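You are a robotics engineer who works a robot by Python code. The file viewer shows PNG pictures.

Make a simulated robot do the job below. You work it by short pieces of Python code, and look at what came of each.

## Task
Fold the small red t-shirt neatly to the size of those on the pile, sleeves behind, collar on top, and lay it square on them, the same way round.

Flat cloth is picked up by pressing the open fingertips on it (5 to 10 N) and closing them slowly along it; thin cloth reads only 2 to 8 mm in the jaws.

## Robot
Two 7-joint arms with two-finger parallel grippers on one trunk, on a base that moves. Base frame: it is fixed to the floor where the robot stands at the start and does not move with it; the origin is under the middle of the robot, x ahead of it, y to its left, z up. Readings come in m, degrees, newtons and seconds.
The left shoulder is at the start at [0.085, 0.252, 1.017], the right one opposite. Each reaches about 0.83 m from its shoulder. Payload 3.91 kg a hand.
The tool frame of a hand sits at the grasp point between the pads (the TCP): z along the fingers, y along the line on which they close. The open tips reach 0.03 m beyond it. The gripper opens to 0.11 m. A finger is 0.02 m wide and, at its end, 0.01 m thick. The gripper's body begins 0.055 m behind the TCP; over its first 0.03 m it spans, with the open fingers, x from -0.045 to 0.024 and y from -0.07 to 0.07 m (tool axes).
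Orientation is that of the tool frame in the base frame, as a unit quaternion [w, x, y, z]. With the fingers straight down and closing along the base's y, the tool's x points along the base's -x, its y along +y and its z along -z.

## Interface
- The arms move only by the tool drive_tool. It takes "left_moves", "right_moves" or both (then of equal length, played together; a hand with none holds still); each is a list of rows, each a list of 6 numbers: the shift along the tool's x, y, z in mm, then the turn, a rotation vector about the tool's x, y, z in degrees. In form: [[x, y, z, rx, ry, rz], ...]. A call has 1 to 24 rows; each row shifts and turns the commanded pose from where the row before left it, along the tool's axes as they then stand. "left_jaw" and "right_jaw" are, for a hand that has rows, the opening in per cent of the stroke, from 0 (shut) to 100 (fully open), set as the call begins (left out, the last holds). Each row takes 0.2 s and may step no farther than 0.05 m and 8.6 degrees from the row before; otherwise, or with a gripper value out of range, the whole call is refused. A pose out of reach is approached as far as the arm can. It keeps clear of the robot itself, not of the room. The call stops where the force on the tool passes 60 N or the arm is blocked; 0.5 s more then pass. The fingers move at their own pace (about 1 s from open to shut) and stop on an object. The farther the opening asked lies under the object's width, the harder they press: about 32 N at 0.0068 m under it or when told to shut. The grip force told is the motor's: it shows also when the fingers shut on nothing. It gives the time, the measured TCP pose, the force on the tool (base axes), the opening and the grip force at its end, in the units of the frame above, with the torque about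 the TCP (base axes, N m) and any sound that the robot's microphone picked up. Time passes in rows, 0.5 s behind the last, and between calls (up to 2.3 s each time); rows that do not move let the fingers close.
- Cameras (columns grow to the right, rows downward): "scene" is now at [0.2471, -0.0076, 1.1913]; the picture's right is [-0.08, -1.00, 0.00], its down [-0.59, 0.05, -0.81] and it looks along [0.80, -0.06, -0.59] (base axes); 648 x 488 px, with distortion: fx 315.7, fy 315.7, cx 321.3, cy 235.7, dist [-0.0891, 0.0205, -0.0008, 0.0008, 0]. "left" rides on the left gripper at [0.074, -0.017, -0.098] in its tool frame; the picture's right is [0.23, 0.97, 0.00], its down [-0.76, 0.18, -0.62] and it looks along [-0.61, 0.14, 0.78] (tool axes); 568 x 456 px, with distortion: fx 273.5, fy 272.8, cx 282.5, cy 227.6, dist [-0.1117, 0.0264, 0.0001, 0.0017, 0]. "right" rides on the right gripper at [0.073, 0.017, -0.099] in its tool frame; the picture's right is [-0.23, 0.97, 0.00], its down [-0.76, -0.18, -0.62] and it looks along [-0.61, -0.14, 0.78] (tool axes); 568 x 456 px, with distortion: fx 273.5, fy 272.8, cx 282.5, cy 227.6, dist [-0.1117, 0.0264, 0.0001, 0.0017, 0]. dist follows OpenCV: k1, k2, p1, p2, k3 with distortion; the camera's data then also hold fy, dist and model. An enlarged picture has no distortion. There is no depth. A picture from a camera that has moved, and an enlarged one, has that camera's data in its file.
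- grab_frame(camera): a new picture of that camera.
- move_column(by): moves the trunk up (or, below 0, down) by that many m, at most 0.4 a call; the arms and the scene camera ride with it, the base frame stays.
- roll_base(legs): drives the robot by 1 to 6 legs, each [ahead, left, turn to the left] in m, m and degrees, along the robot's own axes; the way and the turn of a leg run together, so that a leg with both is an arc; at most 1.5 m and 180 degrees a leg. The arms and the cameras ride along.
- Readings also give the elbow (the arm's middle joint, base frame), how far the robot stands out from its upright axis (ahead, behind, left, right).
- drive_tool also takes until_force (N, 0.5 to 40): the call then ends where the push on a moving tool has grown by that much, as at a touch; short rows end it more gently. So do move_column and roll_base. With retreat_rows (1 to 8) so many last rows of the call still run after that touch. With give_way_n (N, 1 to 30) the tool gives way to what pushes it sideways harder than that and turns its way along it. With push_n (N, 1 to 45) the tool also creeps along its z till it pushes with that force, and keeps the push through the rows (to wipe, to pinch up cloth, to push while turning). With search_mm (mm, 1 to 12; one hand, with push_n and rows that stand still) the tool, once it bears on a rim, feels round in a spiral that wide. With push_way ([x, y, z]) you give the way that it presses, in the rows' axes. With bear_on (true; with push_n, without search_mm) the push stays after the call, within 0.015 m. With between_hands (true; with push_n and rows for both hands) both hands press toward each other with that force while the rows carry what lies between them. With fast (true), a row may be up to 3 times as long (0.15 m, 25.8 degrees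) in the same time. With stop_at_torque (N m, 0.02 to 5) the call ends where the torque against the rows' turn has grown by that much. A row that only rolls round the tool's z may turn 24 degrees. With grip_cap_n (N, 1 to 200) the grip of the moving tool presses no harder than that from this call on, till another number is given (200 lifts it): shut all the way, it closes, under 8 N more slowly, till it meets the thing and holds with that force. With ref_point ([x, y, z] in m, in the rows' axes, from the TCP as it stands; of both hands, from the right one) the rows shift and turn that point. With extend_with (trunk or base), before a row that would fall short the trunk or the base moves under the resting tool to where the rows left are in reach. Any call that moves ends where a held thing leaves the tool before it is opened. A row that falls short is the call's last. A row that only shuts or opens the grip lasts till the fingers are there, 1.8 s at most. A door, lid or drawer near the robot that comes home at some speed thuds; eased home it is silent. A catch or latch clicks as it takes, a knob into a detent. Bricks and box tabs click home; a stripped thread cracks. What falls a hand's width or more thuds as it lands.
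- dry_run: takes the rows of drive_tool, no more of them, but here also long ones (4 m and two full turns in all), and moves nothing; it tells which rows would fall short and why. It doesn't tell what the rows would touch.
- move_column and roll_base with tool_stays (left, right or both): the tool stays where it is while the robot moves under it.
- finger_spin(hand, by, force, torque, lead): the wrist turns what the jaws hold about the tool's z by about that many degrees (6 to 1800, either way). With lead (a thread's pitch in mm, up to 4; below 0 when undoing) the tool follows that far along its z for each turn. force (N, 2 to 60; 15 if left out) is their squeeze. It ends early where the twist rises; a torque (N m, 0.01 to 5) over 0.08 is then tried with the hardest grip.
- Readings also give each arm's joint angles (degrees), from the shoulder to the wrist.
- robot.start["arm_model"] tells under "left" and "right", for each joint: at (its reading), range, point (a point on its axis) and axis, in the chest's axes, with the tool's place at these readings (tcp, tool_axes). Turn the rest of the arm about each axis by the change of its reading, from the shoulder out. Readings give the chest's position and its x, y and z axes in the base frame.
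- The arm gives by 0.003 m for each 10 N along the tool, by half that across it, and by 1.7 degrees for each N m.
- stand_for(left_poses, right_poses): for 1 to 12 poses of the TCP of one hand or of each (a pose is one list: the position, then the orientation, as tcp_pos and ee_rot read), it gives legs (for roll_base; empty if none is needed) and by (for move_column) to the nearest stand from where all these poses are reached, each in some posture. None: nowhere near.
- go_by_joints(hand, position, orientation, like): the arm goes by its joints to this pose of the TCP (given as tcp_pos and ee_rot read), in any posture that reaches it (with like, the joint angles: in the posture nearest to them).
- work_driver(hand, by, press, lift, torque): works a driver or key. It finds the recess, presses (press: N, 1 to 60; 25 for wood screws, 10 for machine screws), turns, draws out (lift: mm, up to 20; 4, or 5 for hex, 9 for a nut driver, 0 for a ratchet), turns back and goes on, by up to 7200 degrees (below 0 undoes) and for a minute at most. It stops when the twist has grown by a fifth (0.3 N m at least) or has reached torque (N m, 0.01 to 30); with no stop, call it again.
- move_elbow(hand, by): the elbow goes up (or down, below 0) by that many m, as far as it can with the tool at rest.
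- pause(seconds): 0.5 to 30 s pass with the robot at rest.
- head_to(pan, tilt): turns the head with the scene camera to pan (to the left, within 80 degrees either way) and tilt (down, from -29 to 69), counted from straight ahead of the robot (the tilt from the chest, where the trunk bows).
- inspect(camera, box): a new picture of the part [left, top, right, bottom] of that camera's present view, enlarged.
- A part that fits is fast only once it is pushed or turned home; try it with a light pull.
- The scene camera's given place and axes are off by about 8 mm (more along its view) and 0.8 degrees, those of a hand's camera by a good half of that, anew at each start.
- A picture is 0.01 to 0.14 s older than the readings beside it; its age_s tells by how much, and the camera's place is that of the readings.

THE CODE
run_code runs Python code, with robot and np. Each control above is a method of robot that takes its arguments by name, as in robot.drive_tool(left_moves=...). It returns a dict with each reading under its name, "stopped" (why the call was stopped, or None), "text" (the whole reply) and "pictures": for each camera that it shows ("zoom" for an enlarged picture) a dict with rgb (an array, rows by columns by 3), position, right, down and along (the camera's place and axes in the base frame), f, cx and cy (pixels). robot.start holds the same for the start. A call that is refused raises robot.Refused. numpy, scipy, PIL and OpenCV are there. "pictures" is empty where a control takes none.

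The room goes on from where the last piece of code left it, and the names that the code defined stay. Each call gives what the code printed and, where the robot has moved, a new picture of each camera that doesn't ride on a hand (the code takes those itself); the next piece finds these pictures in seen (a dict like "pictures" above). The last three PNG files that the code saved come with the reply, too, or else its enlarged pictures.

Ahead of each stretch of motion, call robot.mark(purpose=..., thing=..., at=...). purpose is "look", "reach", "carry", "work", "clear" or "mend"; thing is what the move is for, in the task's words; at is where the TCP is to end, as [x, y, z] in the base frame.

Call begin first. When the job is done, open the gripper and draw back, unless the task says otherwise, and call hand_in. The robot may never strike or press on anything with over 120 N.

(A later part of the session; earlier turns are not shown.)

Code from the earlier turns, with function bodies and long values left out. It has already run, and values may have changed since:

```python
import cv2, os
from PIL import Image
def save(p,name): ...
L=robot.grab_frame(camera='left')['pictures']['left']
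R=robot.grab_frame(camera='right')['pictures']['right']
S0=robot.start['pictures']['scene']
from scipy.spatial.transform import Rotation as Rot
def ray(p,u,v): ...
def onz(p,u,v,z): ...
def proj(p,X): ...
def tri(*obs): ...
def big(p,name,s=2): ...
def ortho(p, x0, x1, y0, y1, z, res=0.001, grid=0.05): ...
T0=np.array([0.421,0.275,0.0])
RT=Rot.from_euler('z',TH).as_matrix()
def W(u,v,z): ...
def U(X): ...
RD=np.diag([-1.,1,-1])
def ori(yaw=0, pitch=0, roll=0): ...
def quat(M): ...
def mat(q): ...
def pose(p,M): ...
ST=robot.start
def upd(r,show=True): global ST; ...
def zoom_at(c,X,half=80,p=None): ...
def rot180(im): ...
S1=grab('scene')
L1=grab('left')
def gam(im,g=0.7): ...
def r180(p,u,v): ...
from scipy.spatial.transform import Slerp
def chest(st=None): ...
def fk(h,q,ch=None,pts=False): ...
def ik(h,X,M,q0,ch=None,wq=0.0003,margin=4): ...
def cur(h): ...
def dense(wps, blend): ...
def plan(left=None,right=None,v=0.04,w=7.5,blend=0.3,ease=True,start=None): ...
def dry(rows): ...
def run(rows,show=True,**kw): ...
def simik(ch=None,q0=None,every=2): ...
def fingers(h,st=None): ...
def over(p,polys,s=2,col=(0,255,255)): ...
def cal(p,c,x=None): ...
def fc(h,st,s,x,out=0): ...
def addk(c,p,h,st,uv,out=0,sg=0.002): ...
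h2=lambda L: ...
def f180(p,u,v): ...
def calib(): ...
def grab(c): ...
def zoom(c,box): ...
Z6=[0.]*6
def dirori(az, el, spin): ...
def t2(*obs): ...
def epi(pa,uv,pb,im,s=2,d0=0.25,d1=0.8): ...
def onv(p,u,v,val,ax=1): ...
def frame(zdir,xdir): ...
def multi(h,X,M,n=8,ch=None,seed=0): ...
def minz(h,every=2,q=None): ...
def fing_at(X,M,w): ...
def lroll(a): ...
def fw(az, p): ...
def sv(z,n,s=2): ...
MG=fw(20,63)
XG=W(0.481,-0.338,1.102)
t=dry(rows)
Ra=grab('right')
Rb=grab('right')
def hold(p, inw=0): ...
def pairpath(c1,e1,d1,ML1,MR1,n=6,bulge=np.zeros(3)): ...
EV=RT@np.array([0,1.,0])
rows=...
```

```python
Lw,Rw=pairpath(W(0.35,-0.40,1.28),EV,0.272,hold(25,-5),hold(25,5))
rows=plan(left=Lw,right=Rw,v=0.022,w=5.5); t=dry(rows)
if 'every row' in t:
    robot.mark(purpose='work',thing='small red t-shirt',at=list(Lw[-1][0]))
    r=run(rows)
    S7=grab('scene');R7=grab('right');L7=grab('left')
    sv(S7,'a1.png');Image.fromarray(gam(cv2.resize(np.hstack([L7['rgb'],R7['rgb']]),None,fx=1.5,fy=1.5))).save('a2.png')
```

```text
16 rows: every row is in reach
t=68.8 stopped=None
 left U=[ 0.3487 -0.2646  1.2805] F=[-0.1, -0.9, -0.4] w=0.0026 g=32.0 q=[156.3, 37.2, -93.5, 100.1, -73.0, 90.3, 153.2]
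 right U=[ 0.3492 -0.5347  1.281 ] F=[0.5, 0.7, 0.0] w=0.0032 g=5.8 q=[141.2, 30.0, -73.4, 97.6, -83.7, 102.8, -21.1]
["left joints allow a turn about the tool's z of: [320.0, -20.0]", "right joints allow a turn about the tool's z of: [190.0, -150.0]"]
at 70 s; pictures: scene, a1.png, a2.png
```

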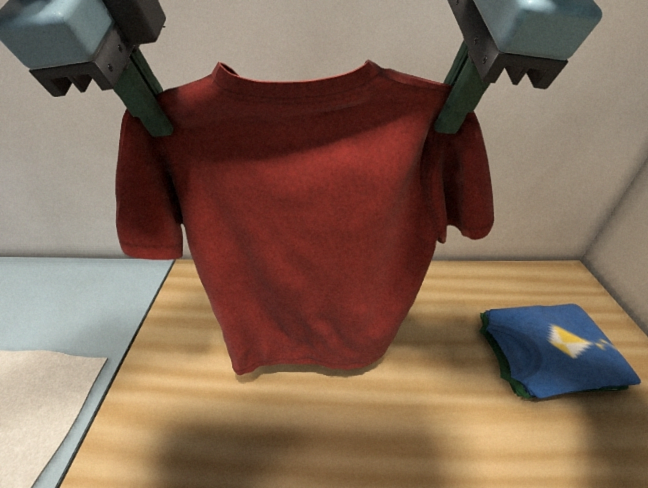

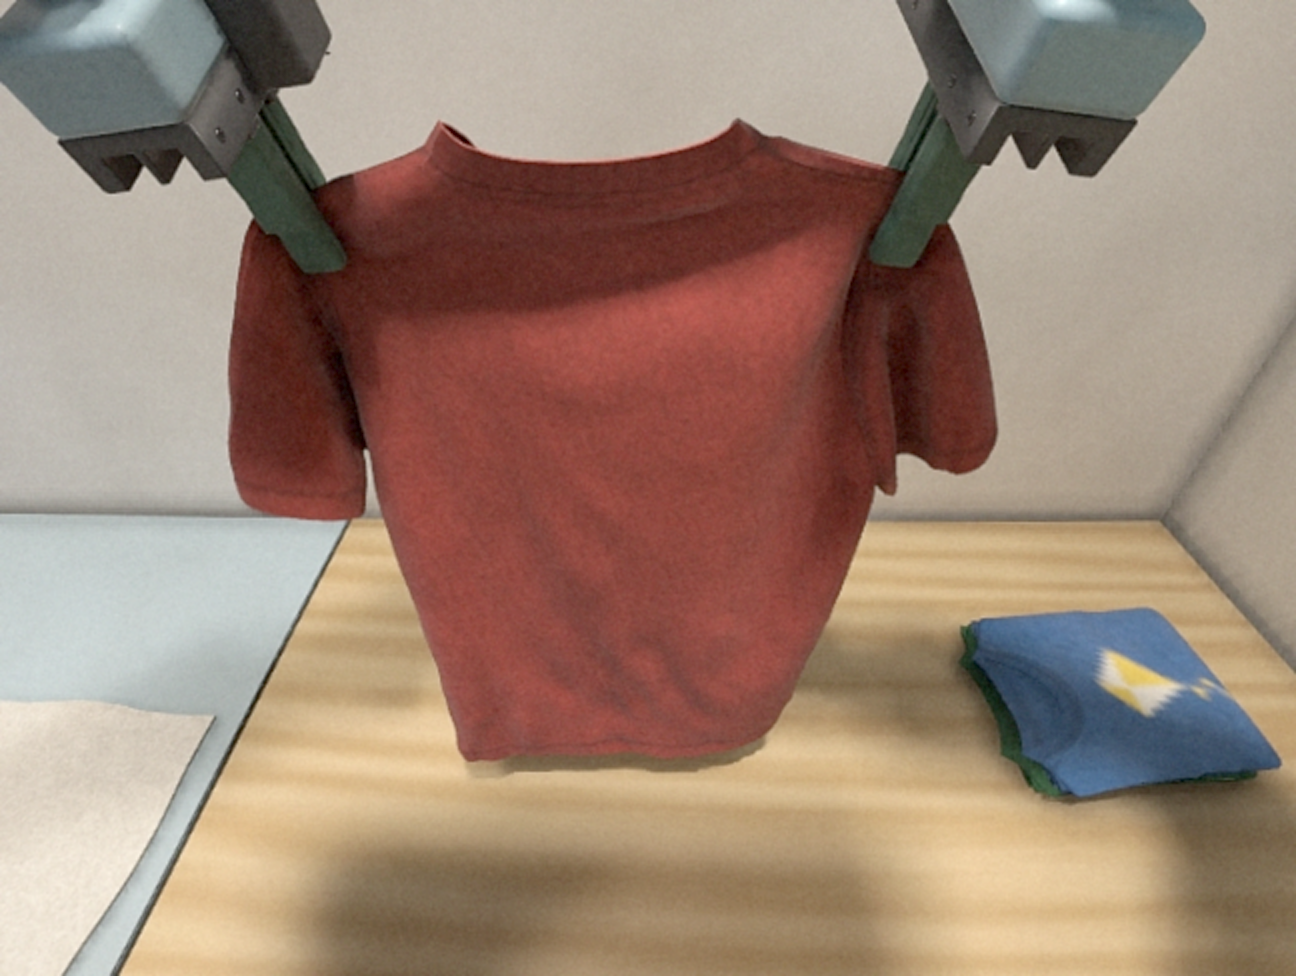

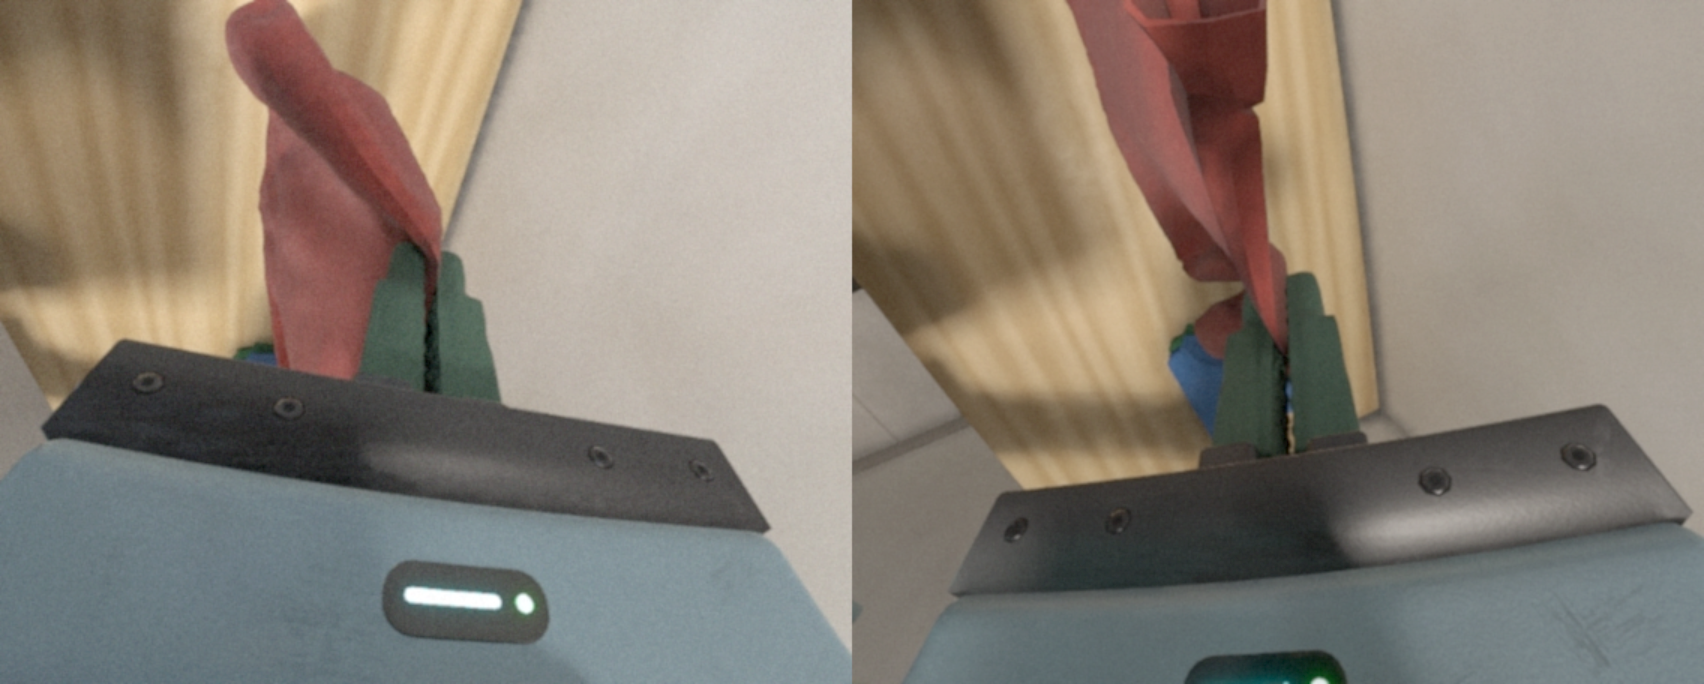

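```python
zA=zoom('scene',[210,190,470,386]); sv(zA,'a1.png')
for uv in ((465,761),(600,757),(700,758),(765,735),(790,700)): print(uv,onv(S7,uv[0]/2,uv[1]/2,0.375,0),onv(S7,uv[0]/2,uv[1]/2,0.42,0))
for n,uv in dict(tipL=(441,121),tipR=(739,120),backneck=(590,163),pitL=(367,450),slL=(245,505),slR=(985,460)).items(): print(n,onv(S7,uv[0]/2,uv[1]/2,0.355,0))
print('shadow',[U(onz(S7,u/2,v/2,0.765)) for u,v in ((470,775),(700,770),(760,755))])
# table height from the far left corner and side edge
print(U(tri((S7,174.5,259.5),(cal(S1,'scene'),162,164.5),(cal(L1,'left'),341,240),(cal(S0,'scene'),148,186.5))[0]))
```

```text
(465, 761) [ 0.375  -0.2363  0.7467] [ 0.42   -0.2104  0.6586]
(600, 757) [ 0.375  -0.3717  0.7557] [ 0.42   -0.3655  0.6689]
(700, 758) [ 0.375  -0.4701  0.7513] [ 0.42   -0.4784  0.6639]
(765, 735) [ 0.375  -0.5294  0.7933] [ 0.42   -0.5463  0.712 ]
(790, 700) [ 0.375  -0.5444  0.8527] [ 0.42   -0.5635  0.7801]
tipL [ 0.355  -0.3327  1.3103]
tipR [ 0.355  -0.4558  1.309 ]
backneck [ 0.355  -0.3936  1.2924]
pitL [ 0.355  -0.258   1.1434]
slL [ 0.355  -0.1678  1.1025]
slR [ 0.355  -0.6167  1.132 ]
shadow [array([ 0.3516, -0.2492,  0.765 ]), array([ 0.3559, -0.4679,  0.765 ]), array([ 0.3697, -0.5273,  0.765 ])]
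[ 0.7049 -0.01    0.7786]
at 72 s; pictures: a1.png
```

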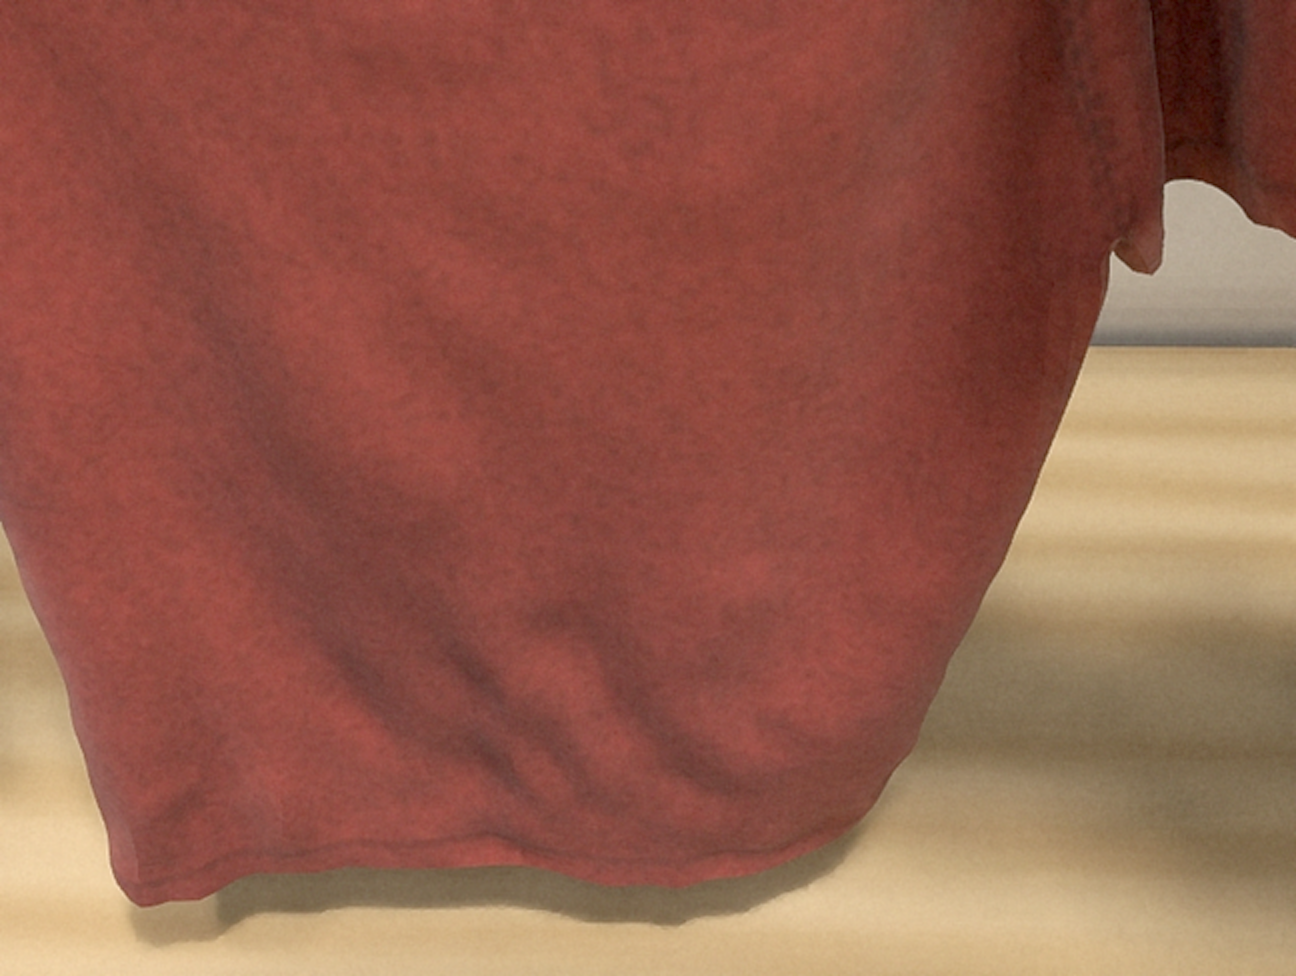

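```python
def pr(u,z,p,vc=-0.40,d=0.272,inw=4): return (W(u,vc+d/2,z),hold(p,-inw)),(W(u,vc-d/2,z),hold(p,inw))
w=[pr(0.37,1.06,18),pr(0.465,0.93,8),pr(0.50,0.815,0)]
rows=plan(left=[a for a,b in w],right=[b for a,b in w],v=0.03); dry(rows); simik()
rows=plan(left=[a for a,b in w[:2]],right=[b for a,b in w[:2]],v=0.03); dry(rows); simik()
print(ST['robot x, y, heading'],U([*ST['robot x, y, heading'][:2],0]))
```

```text
18 rows: every row is in reach
left q [ 105.   15. -107.   50.  -80.   67.  124.] worst [0.    0.003] elbow [ 0.2473 -0.1066  1.1078]
right q [ 99.  11. -91.  46. -95.  75. -55.] worst [0.    0.003] elbow [ 0.2419 -0.702   1.0774]
14 rows: every row is in reach
left q [ 120.   28. -109.   81.  -86.   68.  143.] worst [0.    0.002] elbow [ 0.2302 -0.0348  1.1899]
right q [109.  24. -90.  79. -98.  79. -36.] worst [0.    0.001] elbow [ 0.2349 -0.7804  1.1366]
[0.3879, -0.1612, 12.9] [-0.1333 -0.4167  0.    ]
at 72 s; pictures: scene
```

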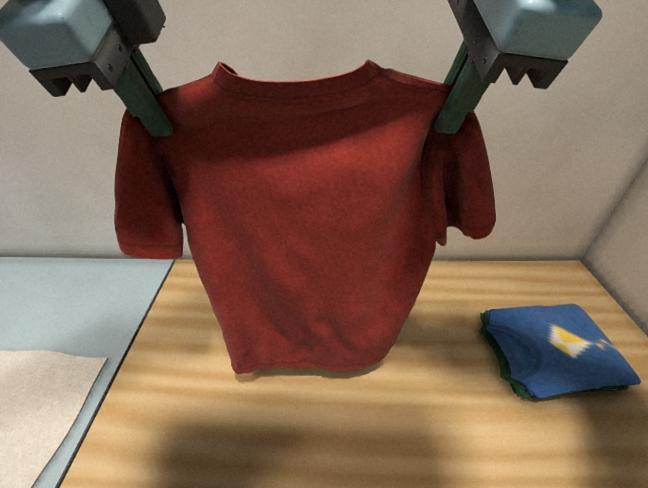

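```python
def baseU(): x,y,h=ST['robot x, y, heading']; return np.r_[U([x,y,0])[:2],h-13.4]
def leg_to(u,v,hd=0):
    x,y,h=ST['robot x, y, heading']; dh=hd+13.4-h; d=W(u,v,0)[:2]-[x,y]
    a=Rot.from_euler('z',-(h+dh/2),degrees=True).as_matrix()[:2,:2]@d/np.sinc(np.radians(dh/2)/np.pi)
    return [float(a[0]),float(a[1]),float(dh)]
robot.mark(purpose='work',thing='small red t-shirt',at=list(W(-0.08,-0.40,1.28)))
r=upd(robot.roll_base(legs=[leg_to(-0.56,-0.41)])); print(baseU())
r=upd(robot.head_to(pan=0,tilt=60),False)
S8=grab('scene'); sv(S8,'a1.png',1.5)
```

```text
t=75.4 stopped=None
 left U=[-0.0829 -0.2568  1.2801] F=[-0.1, -0.9, -0.6] w=0.0026 g=32.2 q=[156.1, 37.4, -93.4, 100.0, -72.9, 90.1, 153.0]
 right U=[-0.083  -0.5276  1.2805] F=[0.7, 0.4, -0.2] w=0.0032 g=4.8 q=[141.1, 30.0, -73.3, 97.6, -83.7, 102.8, -20.9]
[-0.567  -0.4097 -0.1   ]
at 77 s; pictures: scene, a1.png
```

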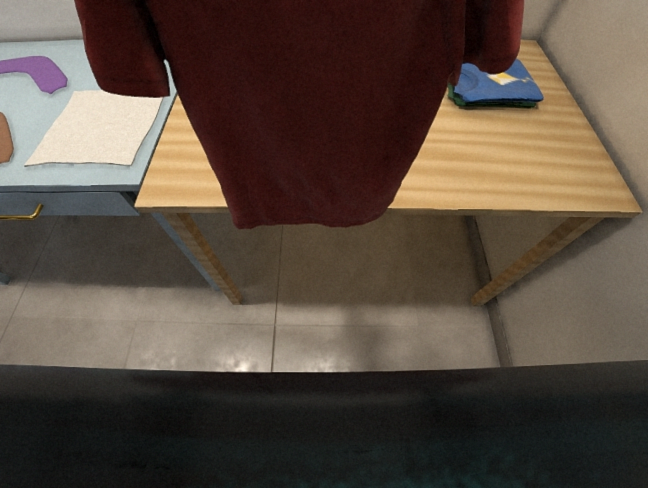

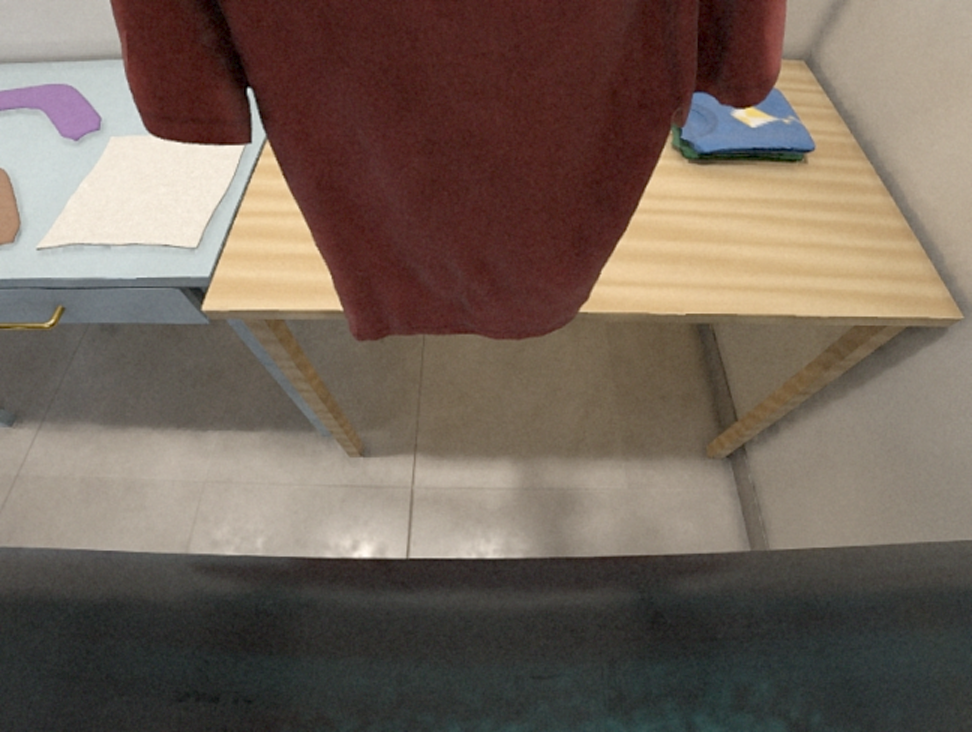

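```python
c0=cal(S0,'scene');c1=cal(S1,'scene')
for obs in ([(S8,135,206),(c0,96,438),(cal(L,'left'),366.5,83)],[(S8,537,40),(c1,577,161),(S7,580,261)],[(S8,131,164),(c1,42,413),(c0,81,366)],[(S8,641,211),(cal(R,'right'),57,306)]):
    X,e=tri(*obs);print(U(X),e)
w=[pr(-0.065,1.07,18),pr(0.035,0.93,8)]
rows=plan(left=[a for a,b in w],right=[b for a,b in w],v=0.025); t=dry(rows)
if 'every row' in t:
    r=run(rows,left_jaw=0,right_jaw=0)
    S9=grab('scene'); sv(S9,'a1.png',1.5)
```

```text
[-0.0012 -0.0101  0.7804] [0.0008, 0.001, 0.0004]
[ 0.6769 -1.1432  0.7798] [0.0019, 0.0019, 0.0037]
[0.1133 0.0317 0.7855] [0.0026, 0.0006, 0.0025]
[-0.0285 -1.1119  0.7835] [0.0021, 0.0021]
17 rows: every row is in reach
t=83.5 stopped=None
 left U=[ 0.0356 -0.2648  0.9297] F=[-0.6, -1.4, -0.3] w=0.0026 g=32.0 q=[119.5, 26.8, -107.8, 80.0, -86.3, 67.6, 142.8]
 right U=[ 0.036 -0.537  0.93 ] F=[-0.1, 0.2, -0.5] w=0.0032 g=4.6 q=[109.2, 24.9, -91.1, 77.7, -97.4, 78.3, -37.0]
["left joints allow a turn about the tool's z of: [310.0, -30.0]", "right joints allow a turn about the tool's z of: [210.0, -130.0]"]
at 84 s; pictures: scene, a1.png
```

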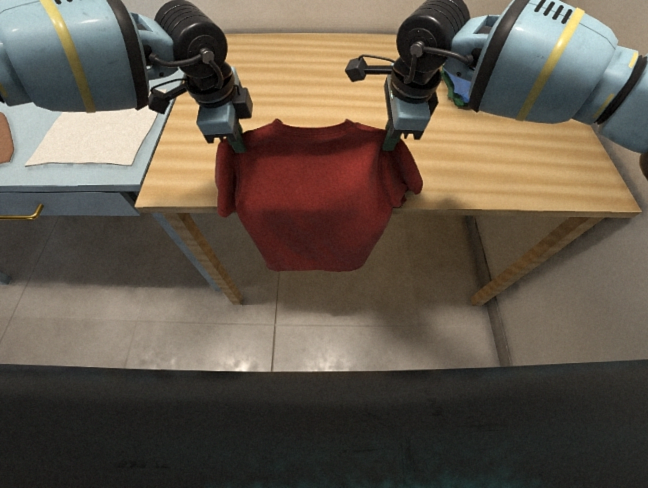

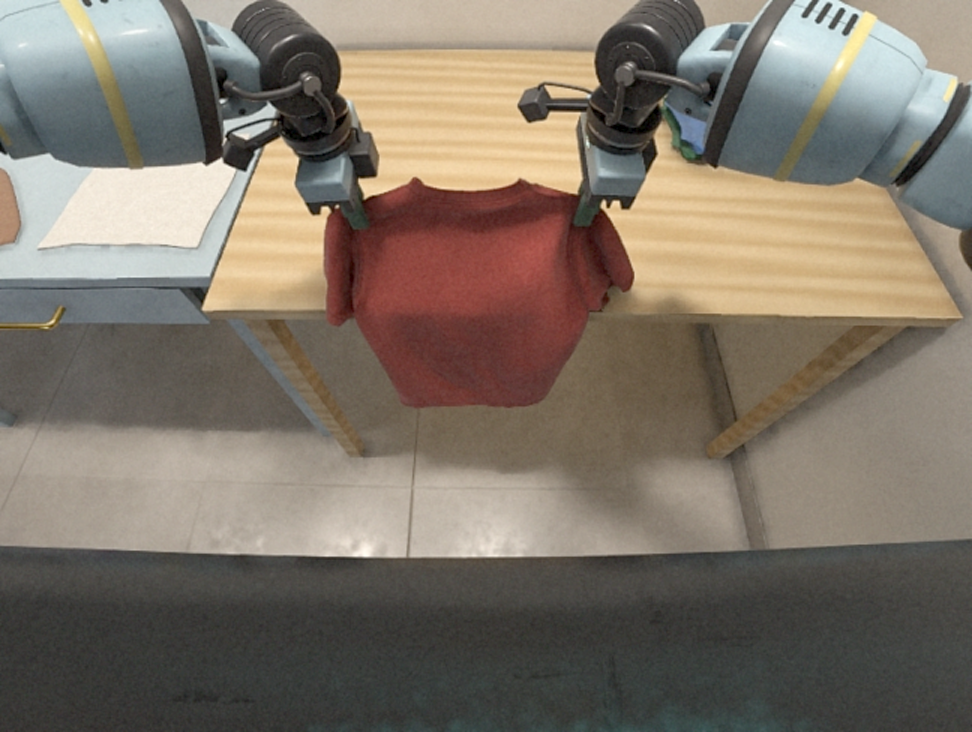

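```python
ZT=0.78
robot.mark(purpose='work',thing='small red t-shirt',at=list(W(0.465,-0.40,0.93)))
r=upd(robot.roll_base(legs=[leg_to(-0.135,-0.41)])); print(baseU())
S10=grab('scene'); sv(S10,'a1.png',2)
L10=grab('left');R10=grab('right')
Image.fromarray(gam(cv2.resize(np.hstack([L10['rgb'],R10['rgb']]),None,fx=1.5,fy=1.5))).save('a2.png')
```

```text
t=87.2 stopped=None
 left U=[ 0.4672 -0.2628  0.9299] F=[0.1, -0.8, -0.5] w=0.0026 g=32.2 q=[119.6, 26.8, -107.8, 80.0, -86.3, 67.7, 142.8]
 right U=[ 0.4695 -0.5351  0.9299] F=[0.4, 0.3, -0.7] w=0.0032 g=4.5 q=[109.2, 24.8, -91.1, 77.7, -97.4, 78.4, -37.0]
[-0.1346 -0.4087  0.2   ]
at 89 s; pictures: scene, a1.png, a2.png
```

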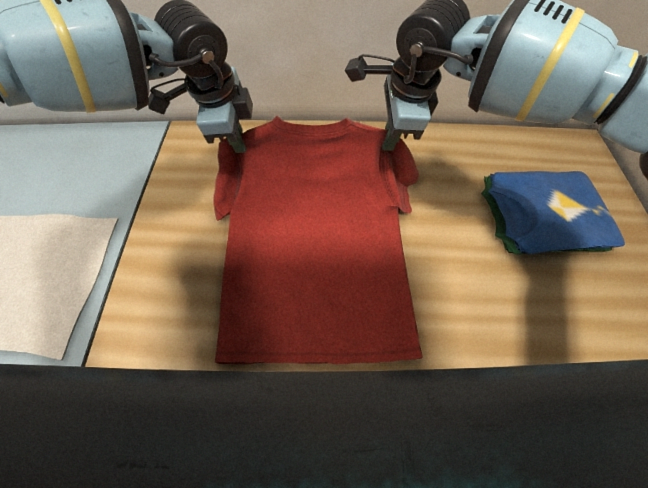

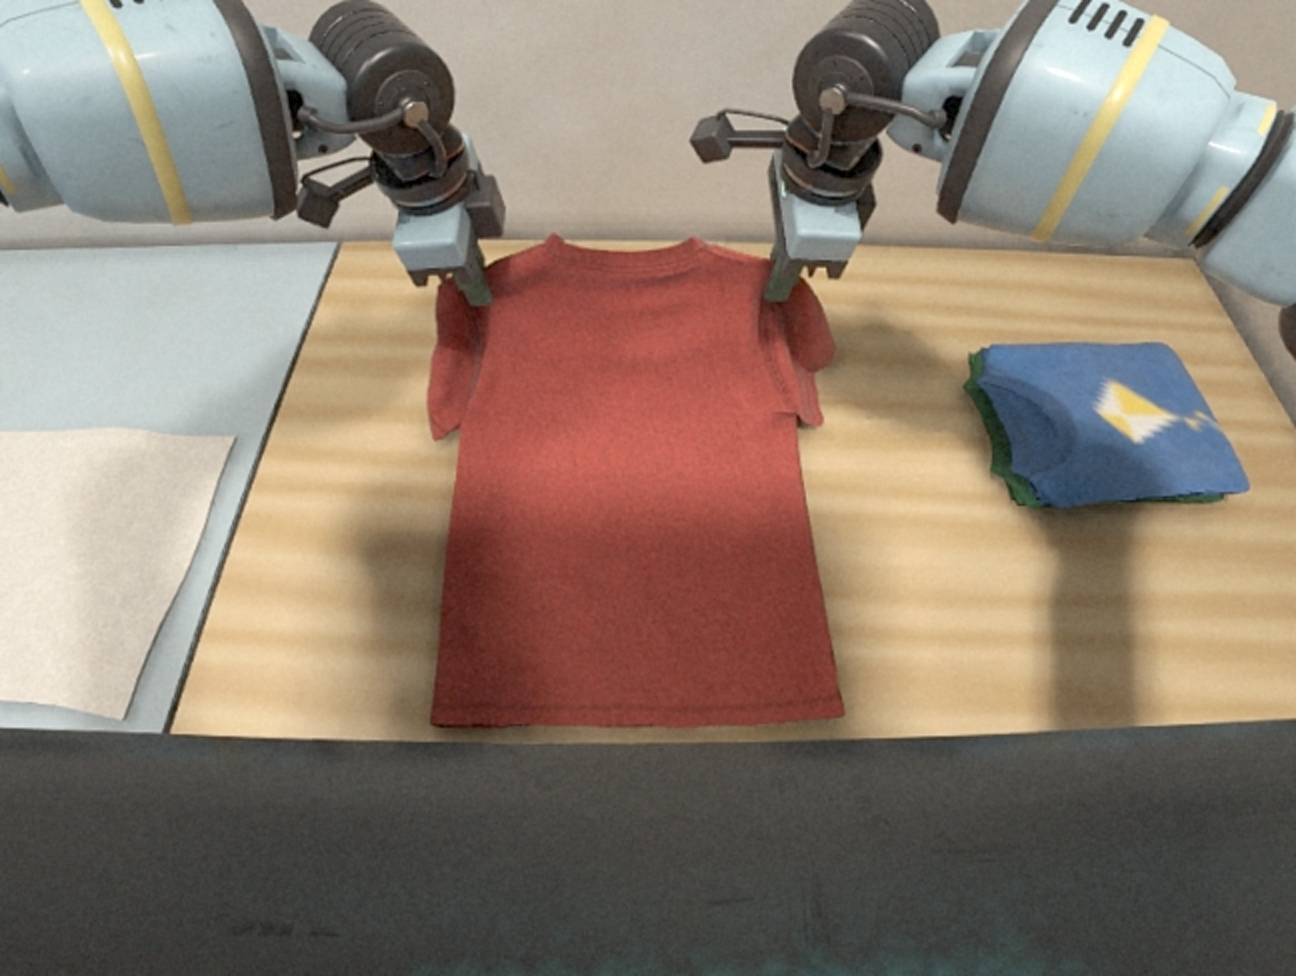

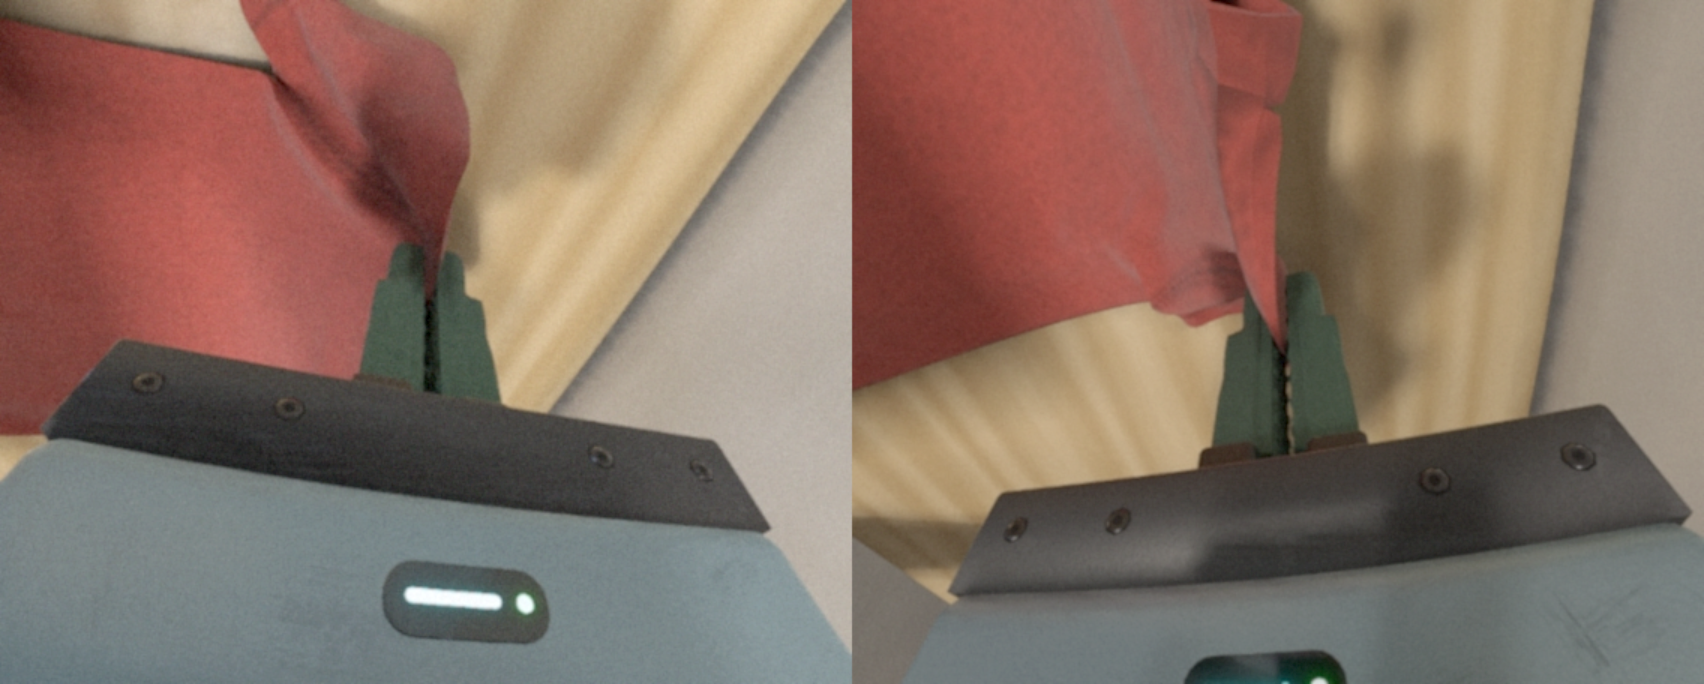

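```python
hl=U(onz(S10,431/2,724/2,ZT+.004));hr=U(onz(S10,845/2,717/2,ZT+.004));print(hl,hr,np.linalg.norm(hl-hr))
w=[pr(0.492,0.875,2,vc=-0.399),pr(0.512,0.822,-8,vc=-0.399)]
rows=plan(left=[a for a,b in w],right=[b for a,b in w],v=0.015); t=dry(rows); simik()
if 'every row' in t:
    robot.mark(purpose='work',thing='small red t-shirt',at=list(w[-1][0][0]))
    r=run(rows)
    S11=grab('scene'); sv(S11,'a1.png',2)
    L10=grab('left');R10=grab('right')
    Image.fromarray(gam(cv2.resize(np.hstack([L10['rgb'],R10['rgb']]),None,fx=1.5,fy=1.5))).save('a2.png')
```

```text
[ 0.1166 -0.2344  0.784 ] [ 0.1205 -0.5694  0.784 ] 0.3350651383112817
9 rows: right hand would fall short: row 9 (row 9: the arm is stretched; short by 0.003 m and 1.0 degrees; the last pose is in reach with the trunk moved by -0.05 m; with extend_with the robot looks for a place from which the rows are in reach)
left q [ 101.   -2. -103.   13.  -75.   81.  104.] worst [0.    0.055] elbow [ 0.243 -0.2    1.086]
right q [100.  -5. -89.  11. -89.  82. -74.] worst [0.002 0.515] elbow [ 0.2406 -0.6041  1.0851]
at 89 s; pictures: scene
```

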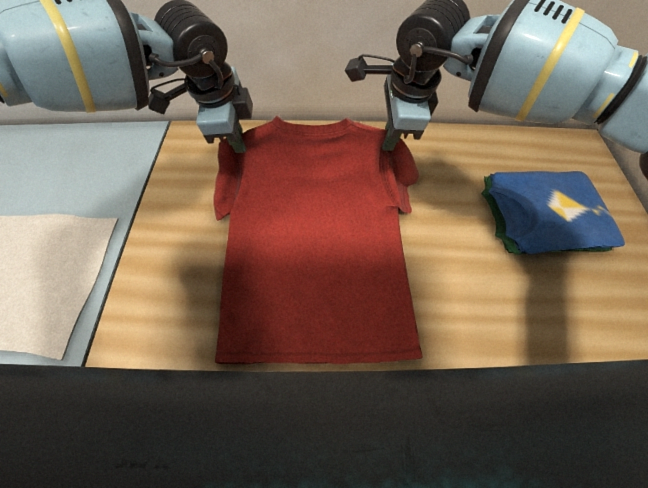

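```python
w=[pr(0.50,0.875,4,vc=-0.399),pr(0.524,0.823,0,vc=-0.399)]
rows=plan(left=[a for a,b in w],right=[b for a,b in w],v=0.015); t=dry(rows); simik()
if 'every row' in t:
    robot.mark(purpose='work',thing='small red t-shirt',at=list(w[-1][0][0]))
    r=run(rows)
    S11=grab('scene'); sv(S11,'a1.png',2)
    L10=grab('left');R10=grab('right')
    Image.fromarray(gam(cv2.resize(np.hstack([L10['rgb'],R10['rgb']]),None,fx=1.5,fy=1.5))).save('a2.png')
```

```text
10 rows: every row is in reach
left q [ 104.    8. -105.   35.  -79.   71.  116.] worst [0.    0.004] elbow [ 0.2485 -0.1419  1.1005]
right q [100.   5. -90.  32. -93.  75. -63.] worst [0.    0.005] elbow [ 0.2456 -0.6608  1.0839]
t=91.2 stopped=None
 left U=[ 0.5233 -0.2641  0.8234] F=[-0.3, -0.8, 0.2] w=0.0026 g=31.8 q=[103.9, 8.0, -104.8, 35.7, -79.1, 70.6, 116.7]
 right U=[ 0.5236 -0.5344  0.8236] F=[-0.3, 0.0, 0.0] w=0.0032 g=4.7 q=[99.6, 4.8, -90.3, 31.6, -92.4, 75.4, -63.4]
["left joints allow a turn about the tool's z of: [280.0, -50.0]", "right joints allow a turn about the tool's z of: [230.0, -110.0]"]
at 92 s; pictures: scene, a1.png, a2.png
```

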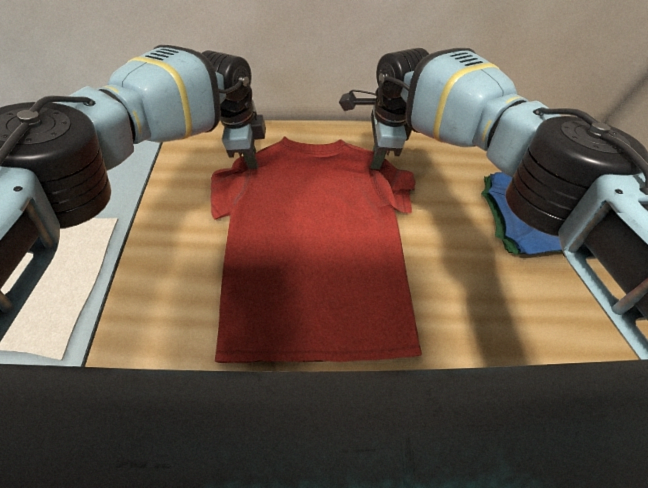

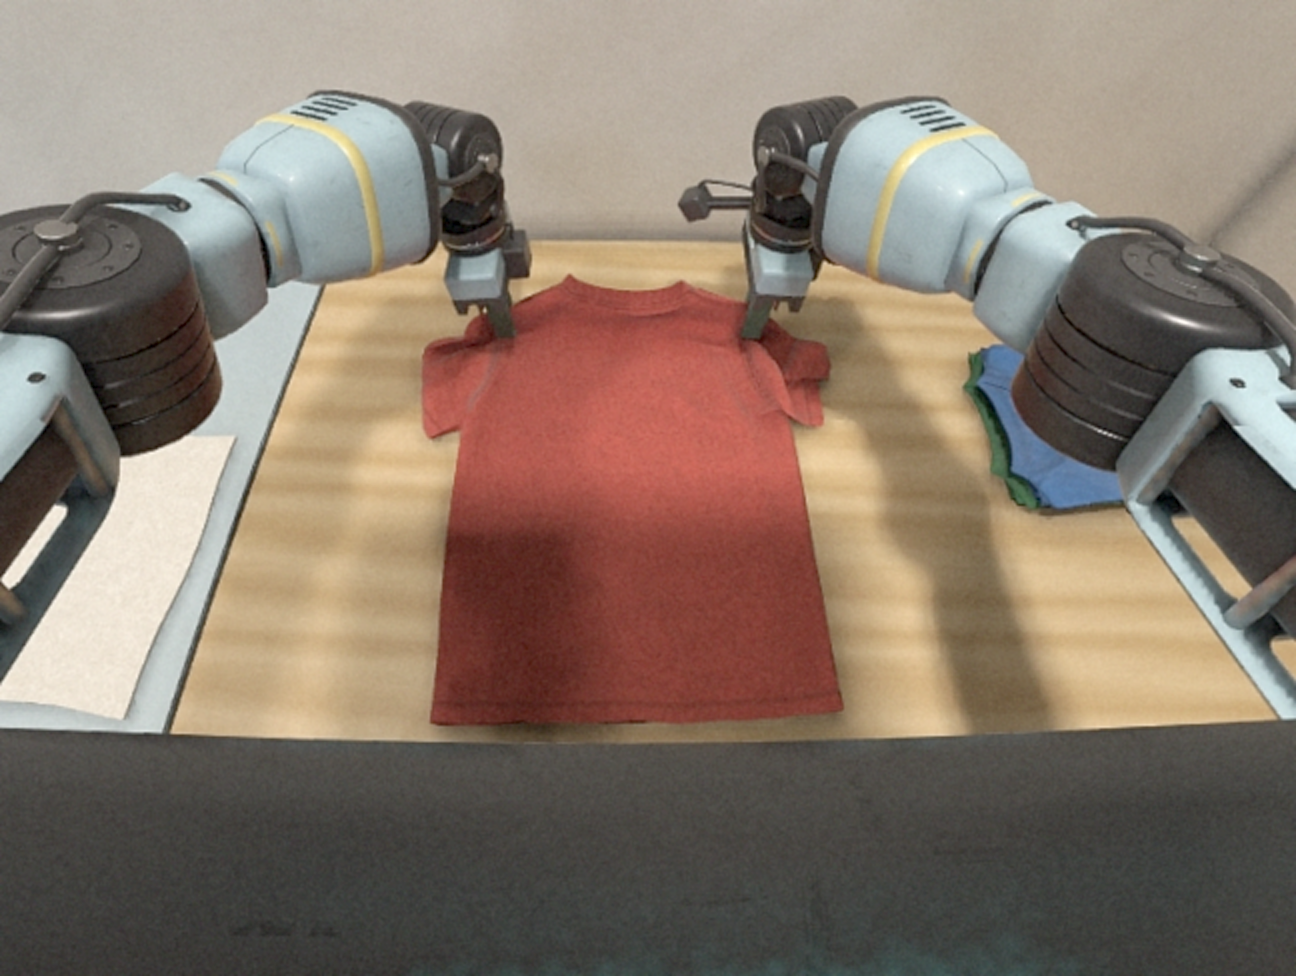

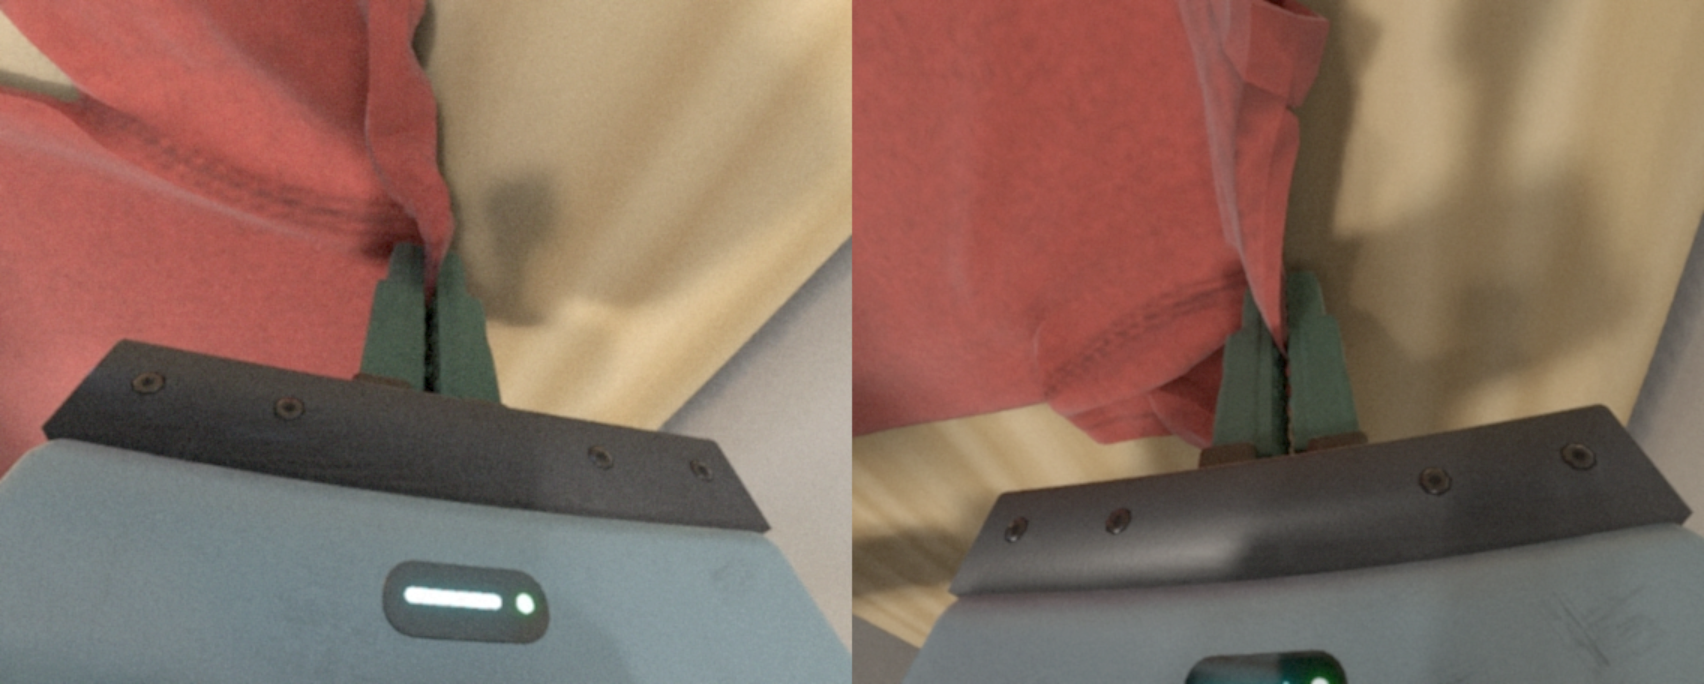

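```python
def dn(yaw,p=0,roll=0):  # fingers down, spun by yaw, then leaning ahead by p and to the left by roll
    return RT@Rot.from_euler('x',roll,degrees=True).as_matrix()@Rot.from_euler('y',-p,degrees=True).as_matrix()@Rot.from_euler('z',yaw,degrees=True).as_matrix()@RD
w=[pr(0.548,0.828,14,vc=-0.399),pr(0.562,0.875,22,vc=-0.399)]
rows1=plan(left=[a for a,b in w],right=[b for a,b in w],v=0.015,w=5)
st={h:plan.poses[h][-1] for h in plan.poses}
rows2=plan(left=[(W(0.46,-0.17,0.94),dn(180,10))],right=[(W(0.20,-0.56,1.0),dn(180,0))],start=st)
rows={k:[Z6]*2+rows1[k]+rows2[k] for k in rows1}
print(robot.dry_run(**{k:v[:24] for k,v in rows.items()})['text'],len(rows['left_moves'])); simik()
```

```text
every row is in reach 23
left q [ 122.   38. -110.   86.  -90.   69.   48.] worst [0.    0.007] elbow [0.1982 0.0251 1.197 ]
right q [110.  43. -81. 136. -87.  97.  93.] worst [0.    0.007] elbow [ 0.186  -0.866   1.1524]
at 92 s; pictures: scene
```

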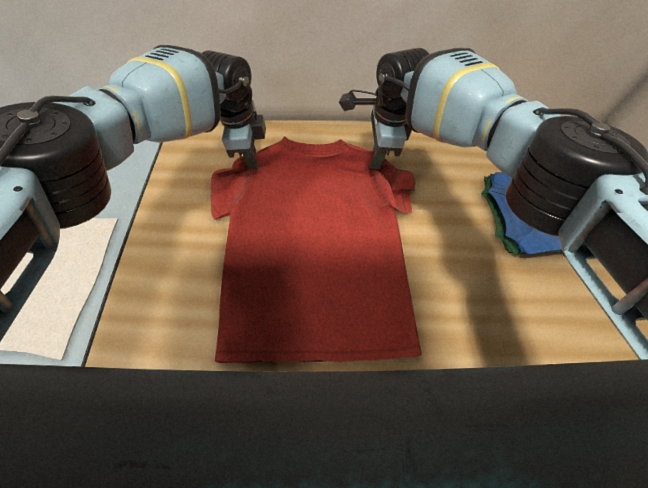

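```python
robot.mark(purpose='clear',thing='shoulders of the small red t-shirt',at=list(W(0.46,-0.17,0.94)))
r=run(rows,left_jaw=38,right_jaw=38)
def orthoT(p,u0,u1,v0,v1,z,res=0.0007,grid=0.05):
    us=np.arange(u1,u0,-res); vs=np.arange(v1,v0,-res); A,B=np.meshgrid(us,vs,indexing='ij')
    P=T0+np.stack([A.ravel(),B.ravel(),np.full(A.size,z)],1)@RT.T
    uv=proj(p,P).astype(np.float32)
    im=np.ascontiguousarray(gam(cv2.remap(p['rgb'],uv[:,0].reshape(A.shape),uv[:,1].reshape(A.shape),cv2.INTER_CUBIC)))
    ov=im.copy()
    for x in np.arange(np.ceil(u0/grid)*grid,u1,grid):
        r_=int(round((u1-x)/res)); cv2.line(ov,(0,r_),(im.shape[1],r_),(255,255,255),1)
        for I in (im,ov): cv2.putText(I,'%.2f'%x,(2,r_-2),0,0.45,(0,0,0),1)
    for y in np.arange(np.ceil(v0/grid)*grid,v1,grid):
        c=int(round((v1-y)/res)); cv2.line(ov,(c,0),(c,im.shape[0]),(255,255,255),1)
        for I in (im,ov): cv2.putText(I,'%.2f'%y,(c+2,12),0,0.45,(0,0,0),1)
    return cv2.addWeighted(im,0.72,ov,0.28,0)
S12=grab('scene'); z12=zoom('scene',[150,110,500,374]); L12=grab('left');R12=grab('right')
sv(z12,'a1.png'); Image.fromarray(orthoT(z12,0.05,0.68,-0.75,-0.05,ZT+0.005)).save('a2.png')
Image.fromarray(gam(cv2.resize(np.hstack([L12['rgb'],R12['rgb']]),None,fx=1.5,fy=1.5))).save('a3.png')
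```

```text
t=102.2 stopped=None
 left U=[ 0.4604 -0.169   0.9397] F=[0.0, -0.9, -0.4] w=0.0416 g=0.1 q=[122.9, 38.1, -110.9, 86.1, -88.7, 68.4, 47.9]
 right U=[ 0.1984 -0.5599  0.9991] F=[-0.2, 0.0, -0.4] w=0.0422 g=0.1 q=[111.6, 42.8, -82.7, 135.9, -86.9, 95.2, 93.1]
["left joints allow a turn about the tool's z of: [220.0, -120.0]", "right joints allow a turn about the tool's z of: [80.0, -260.0]"]
at 102 s; pictures: scene, a1.png, a2.png, a3.png
```

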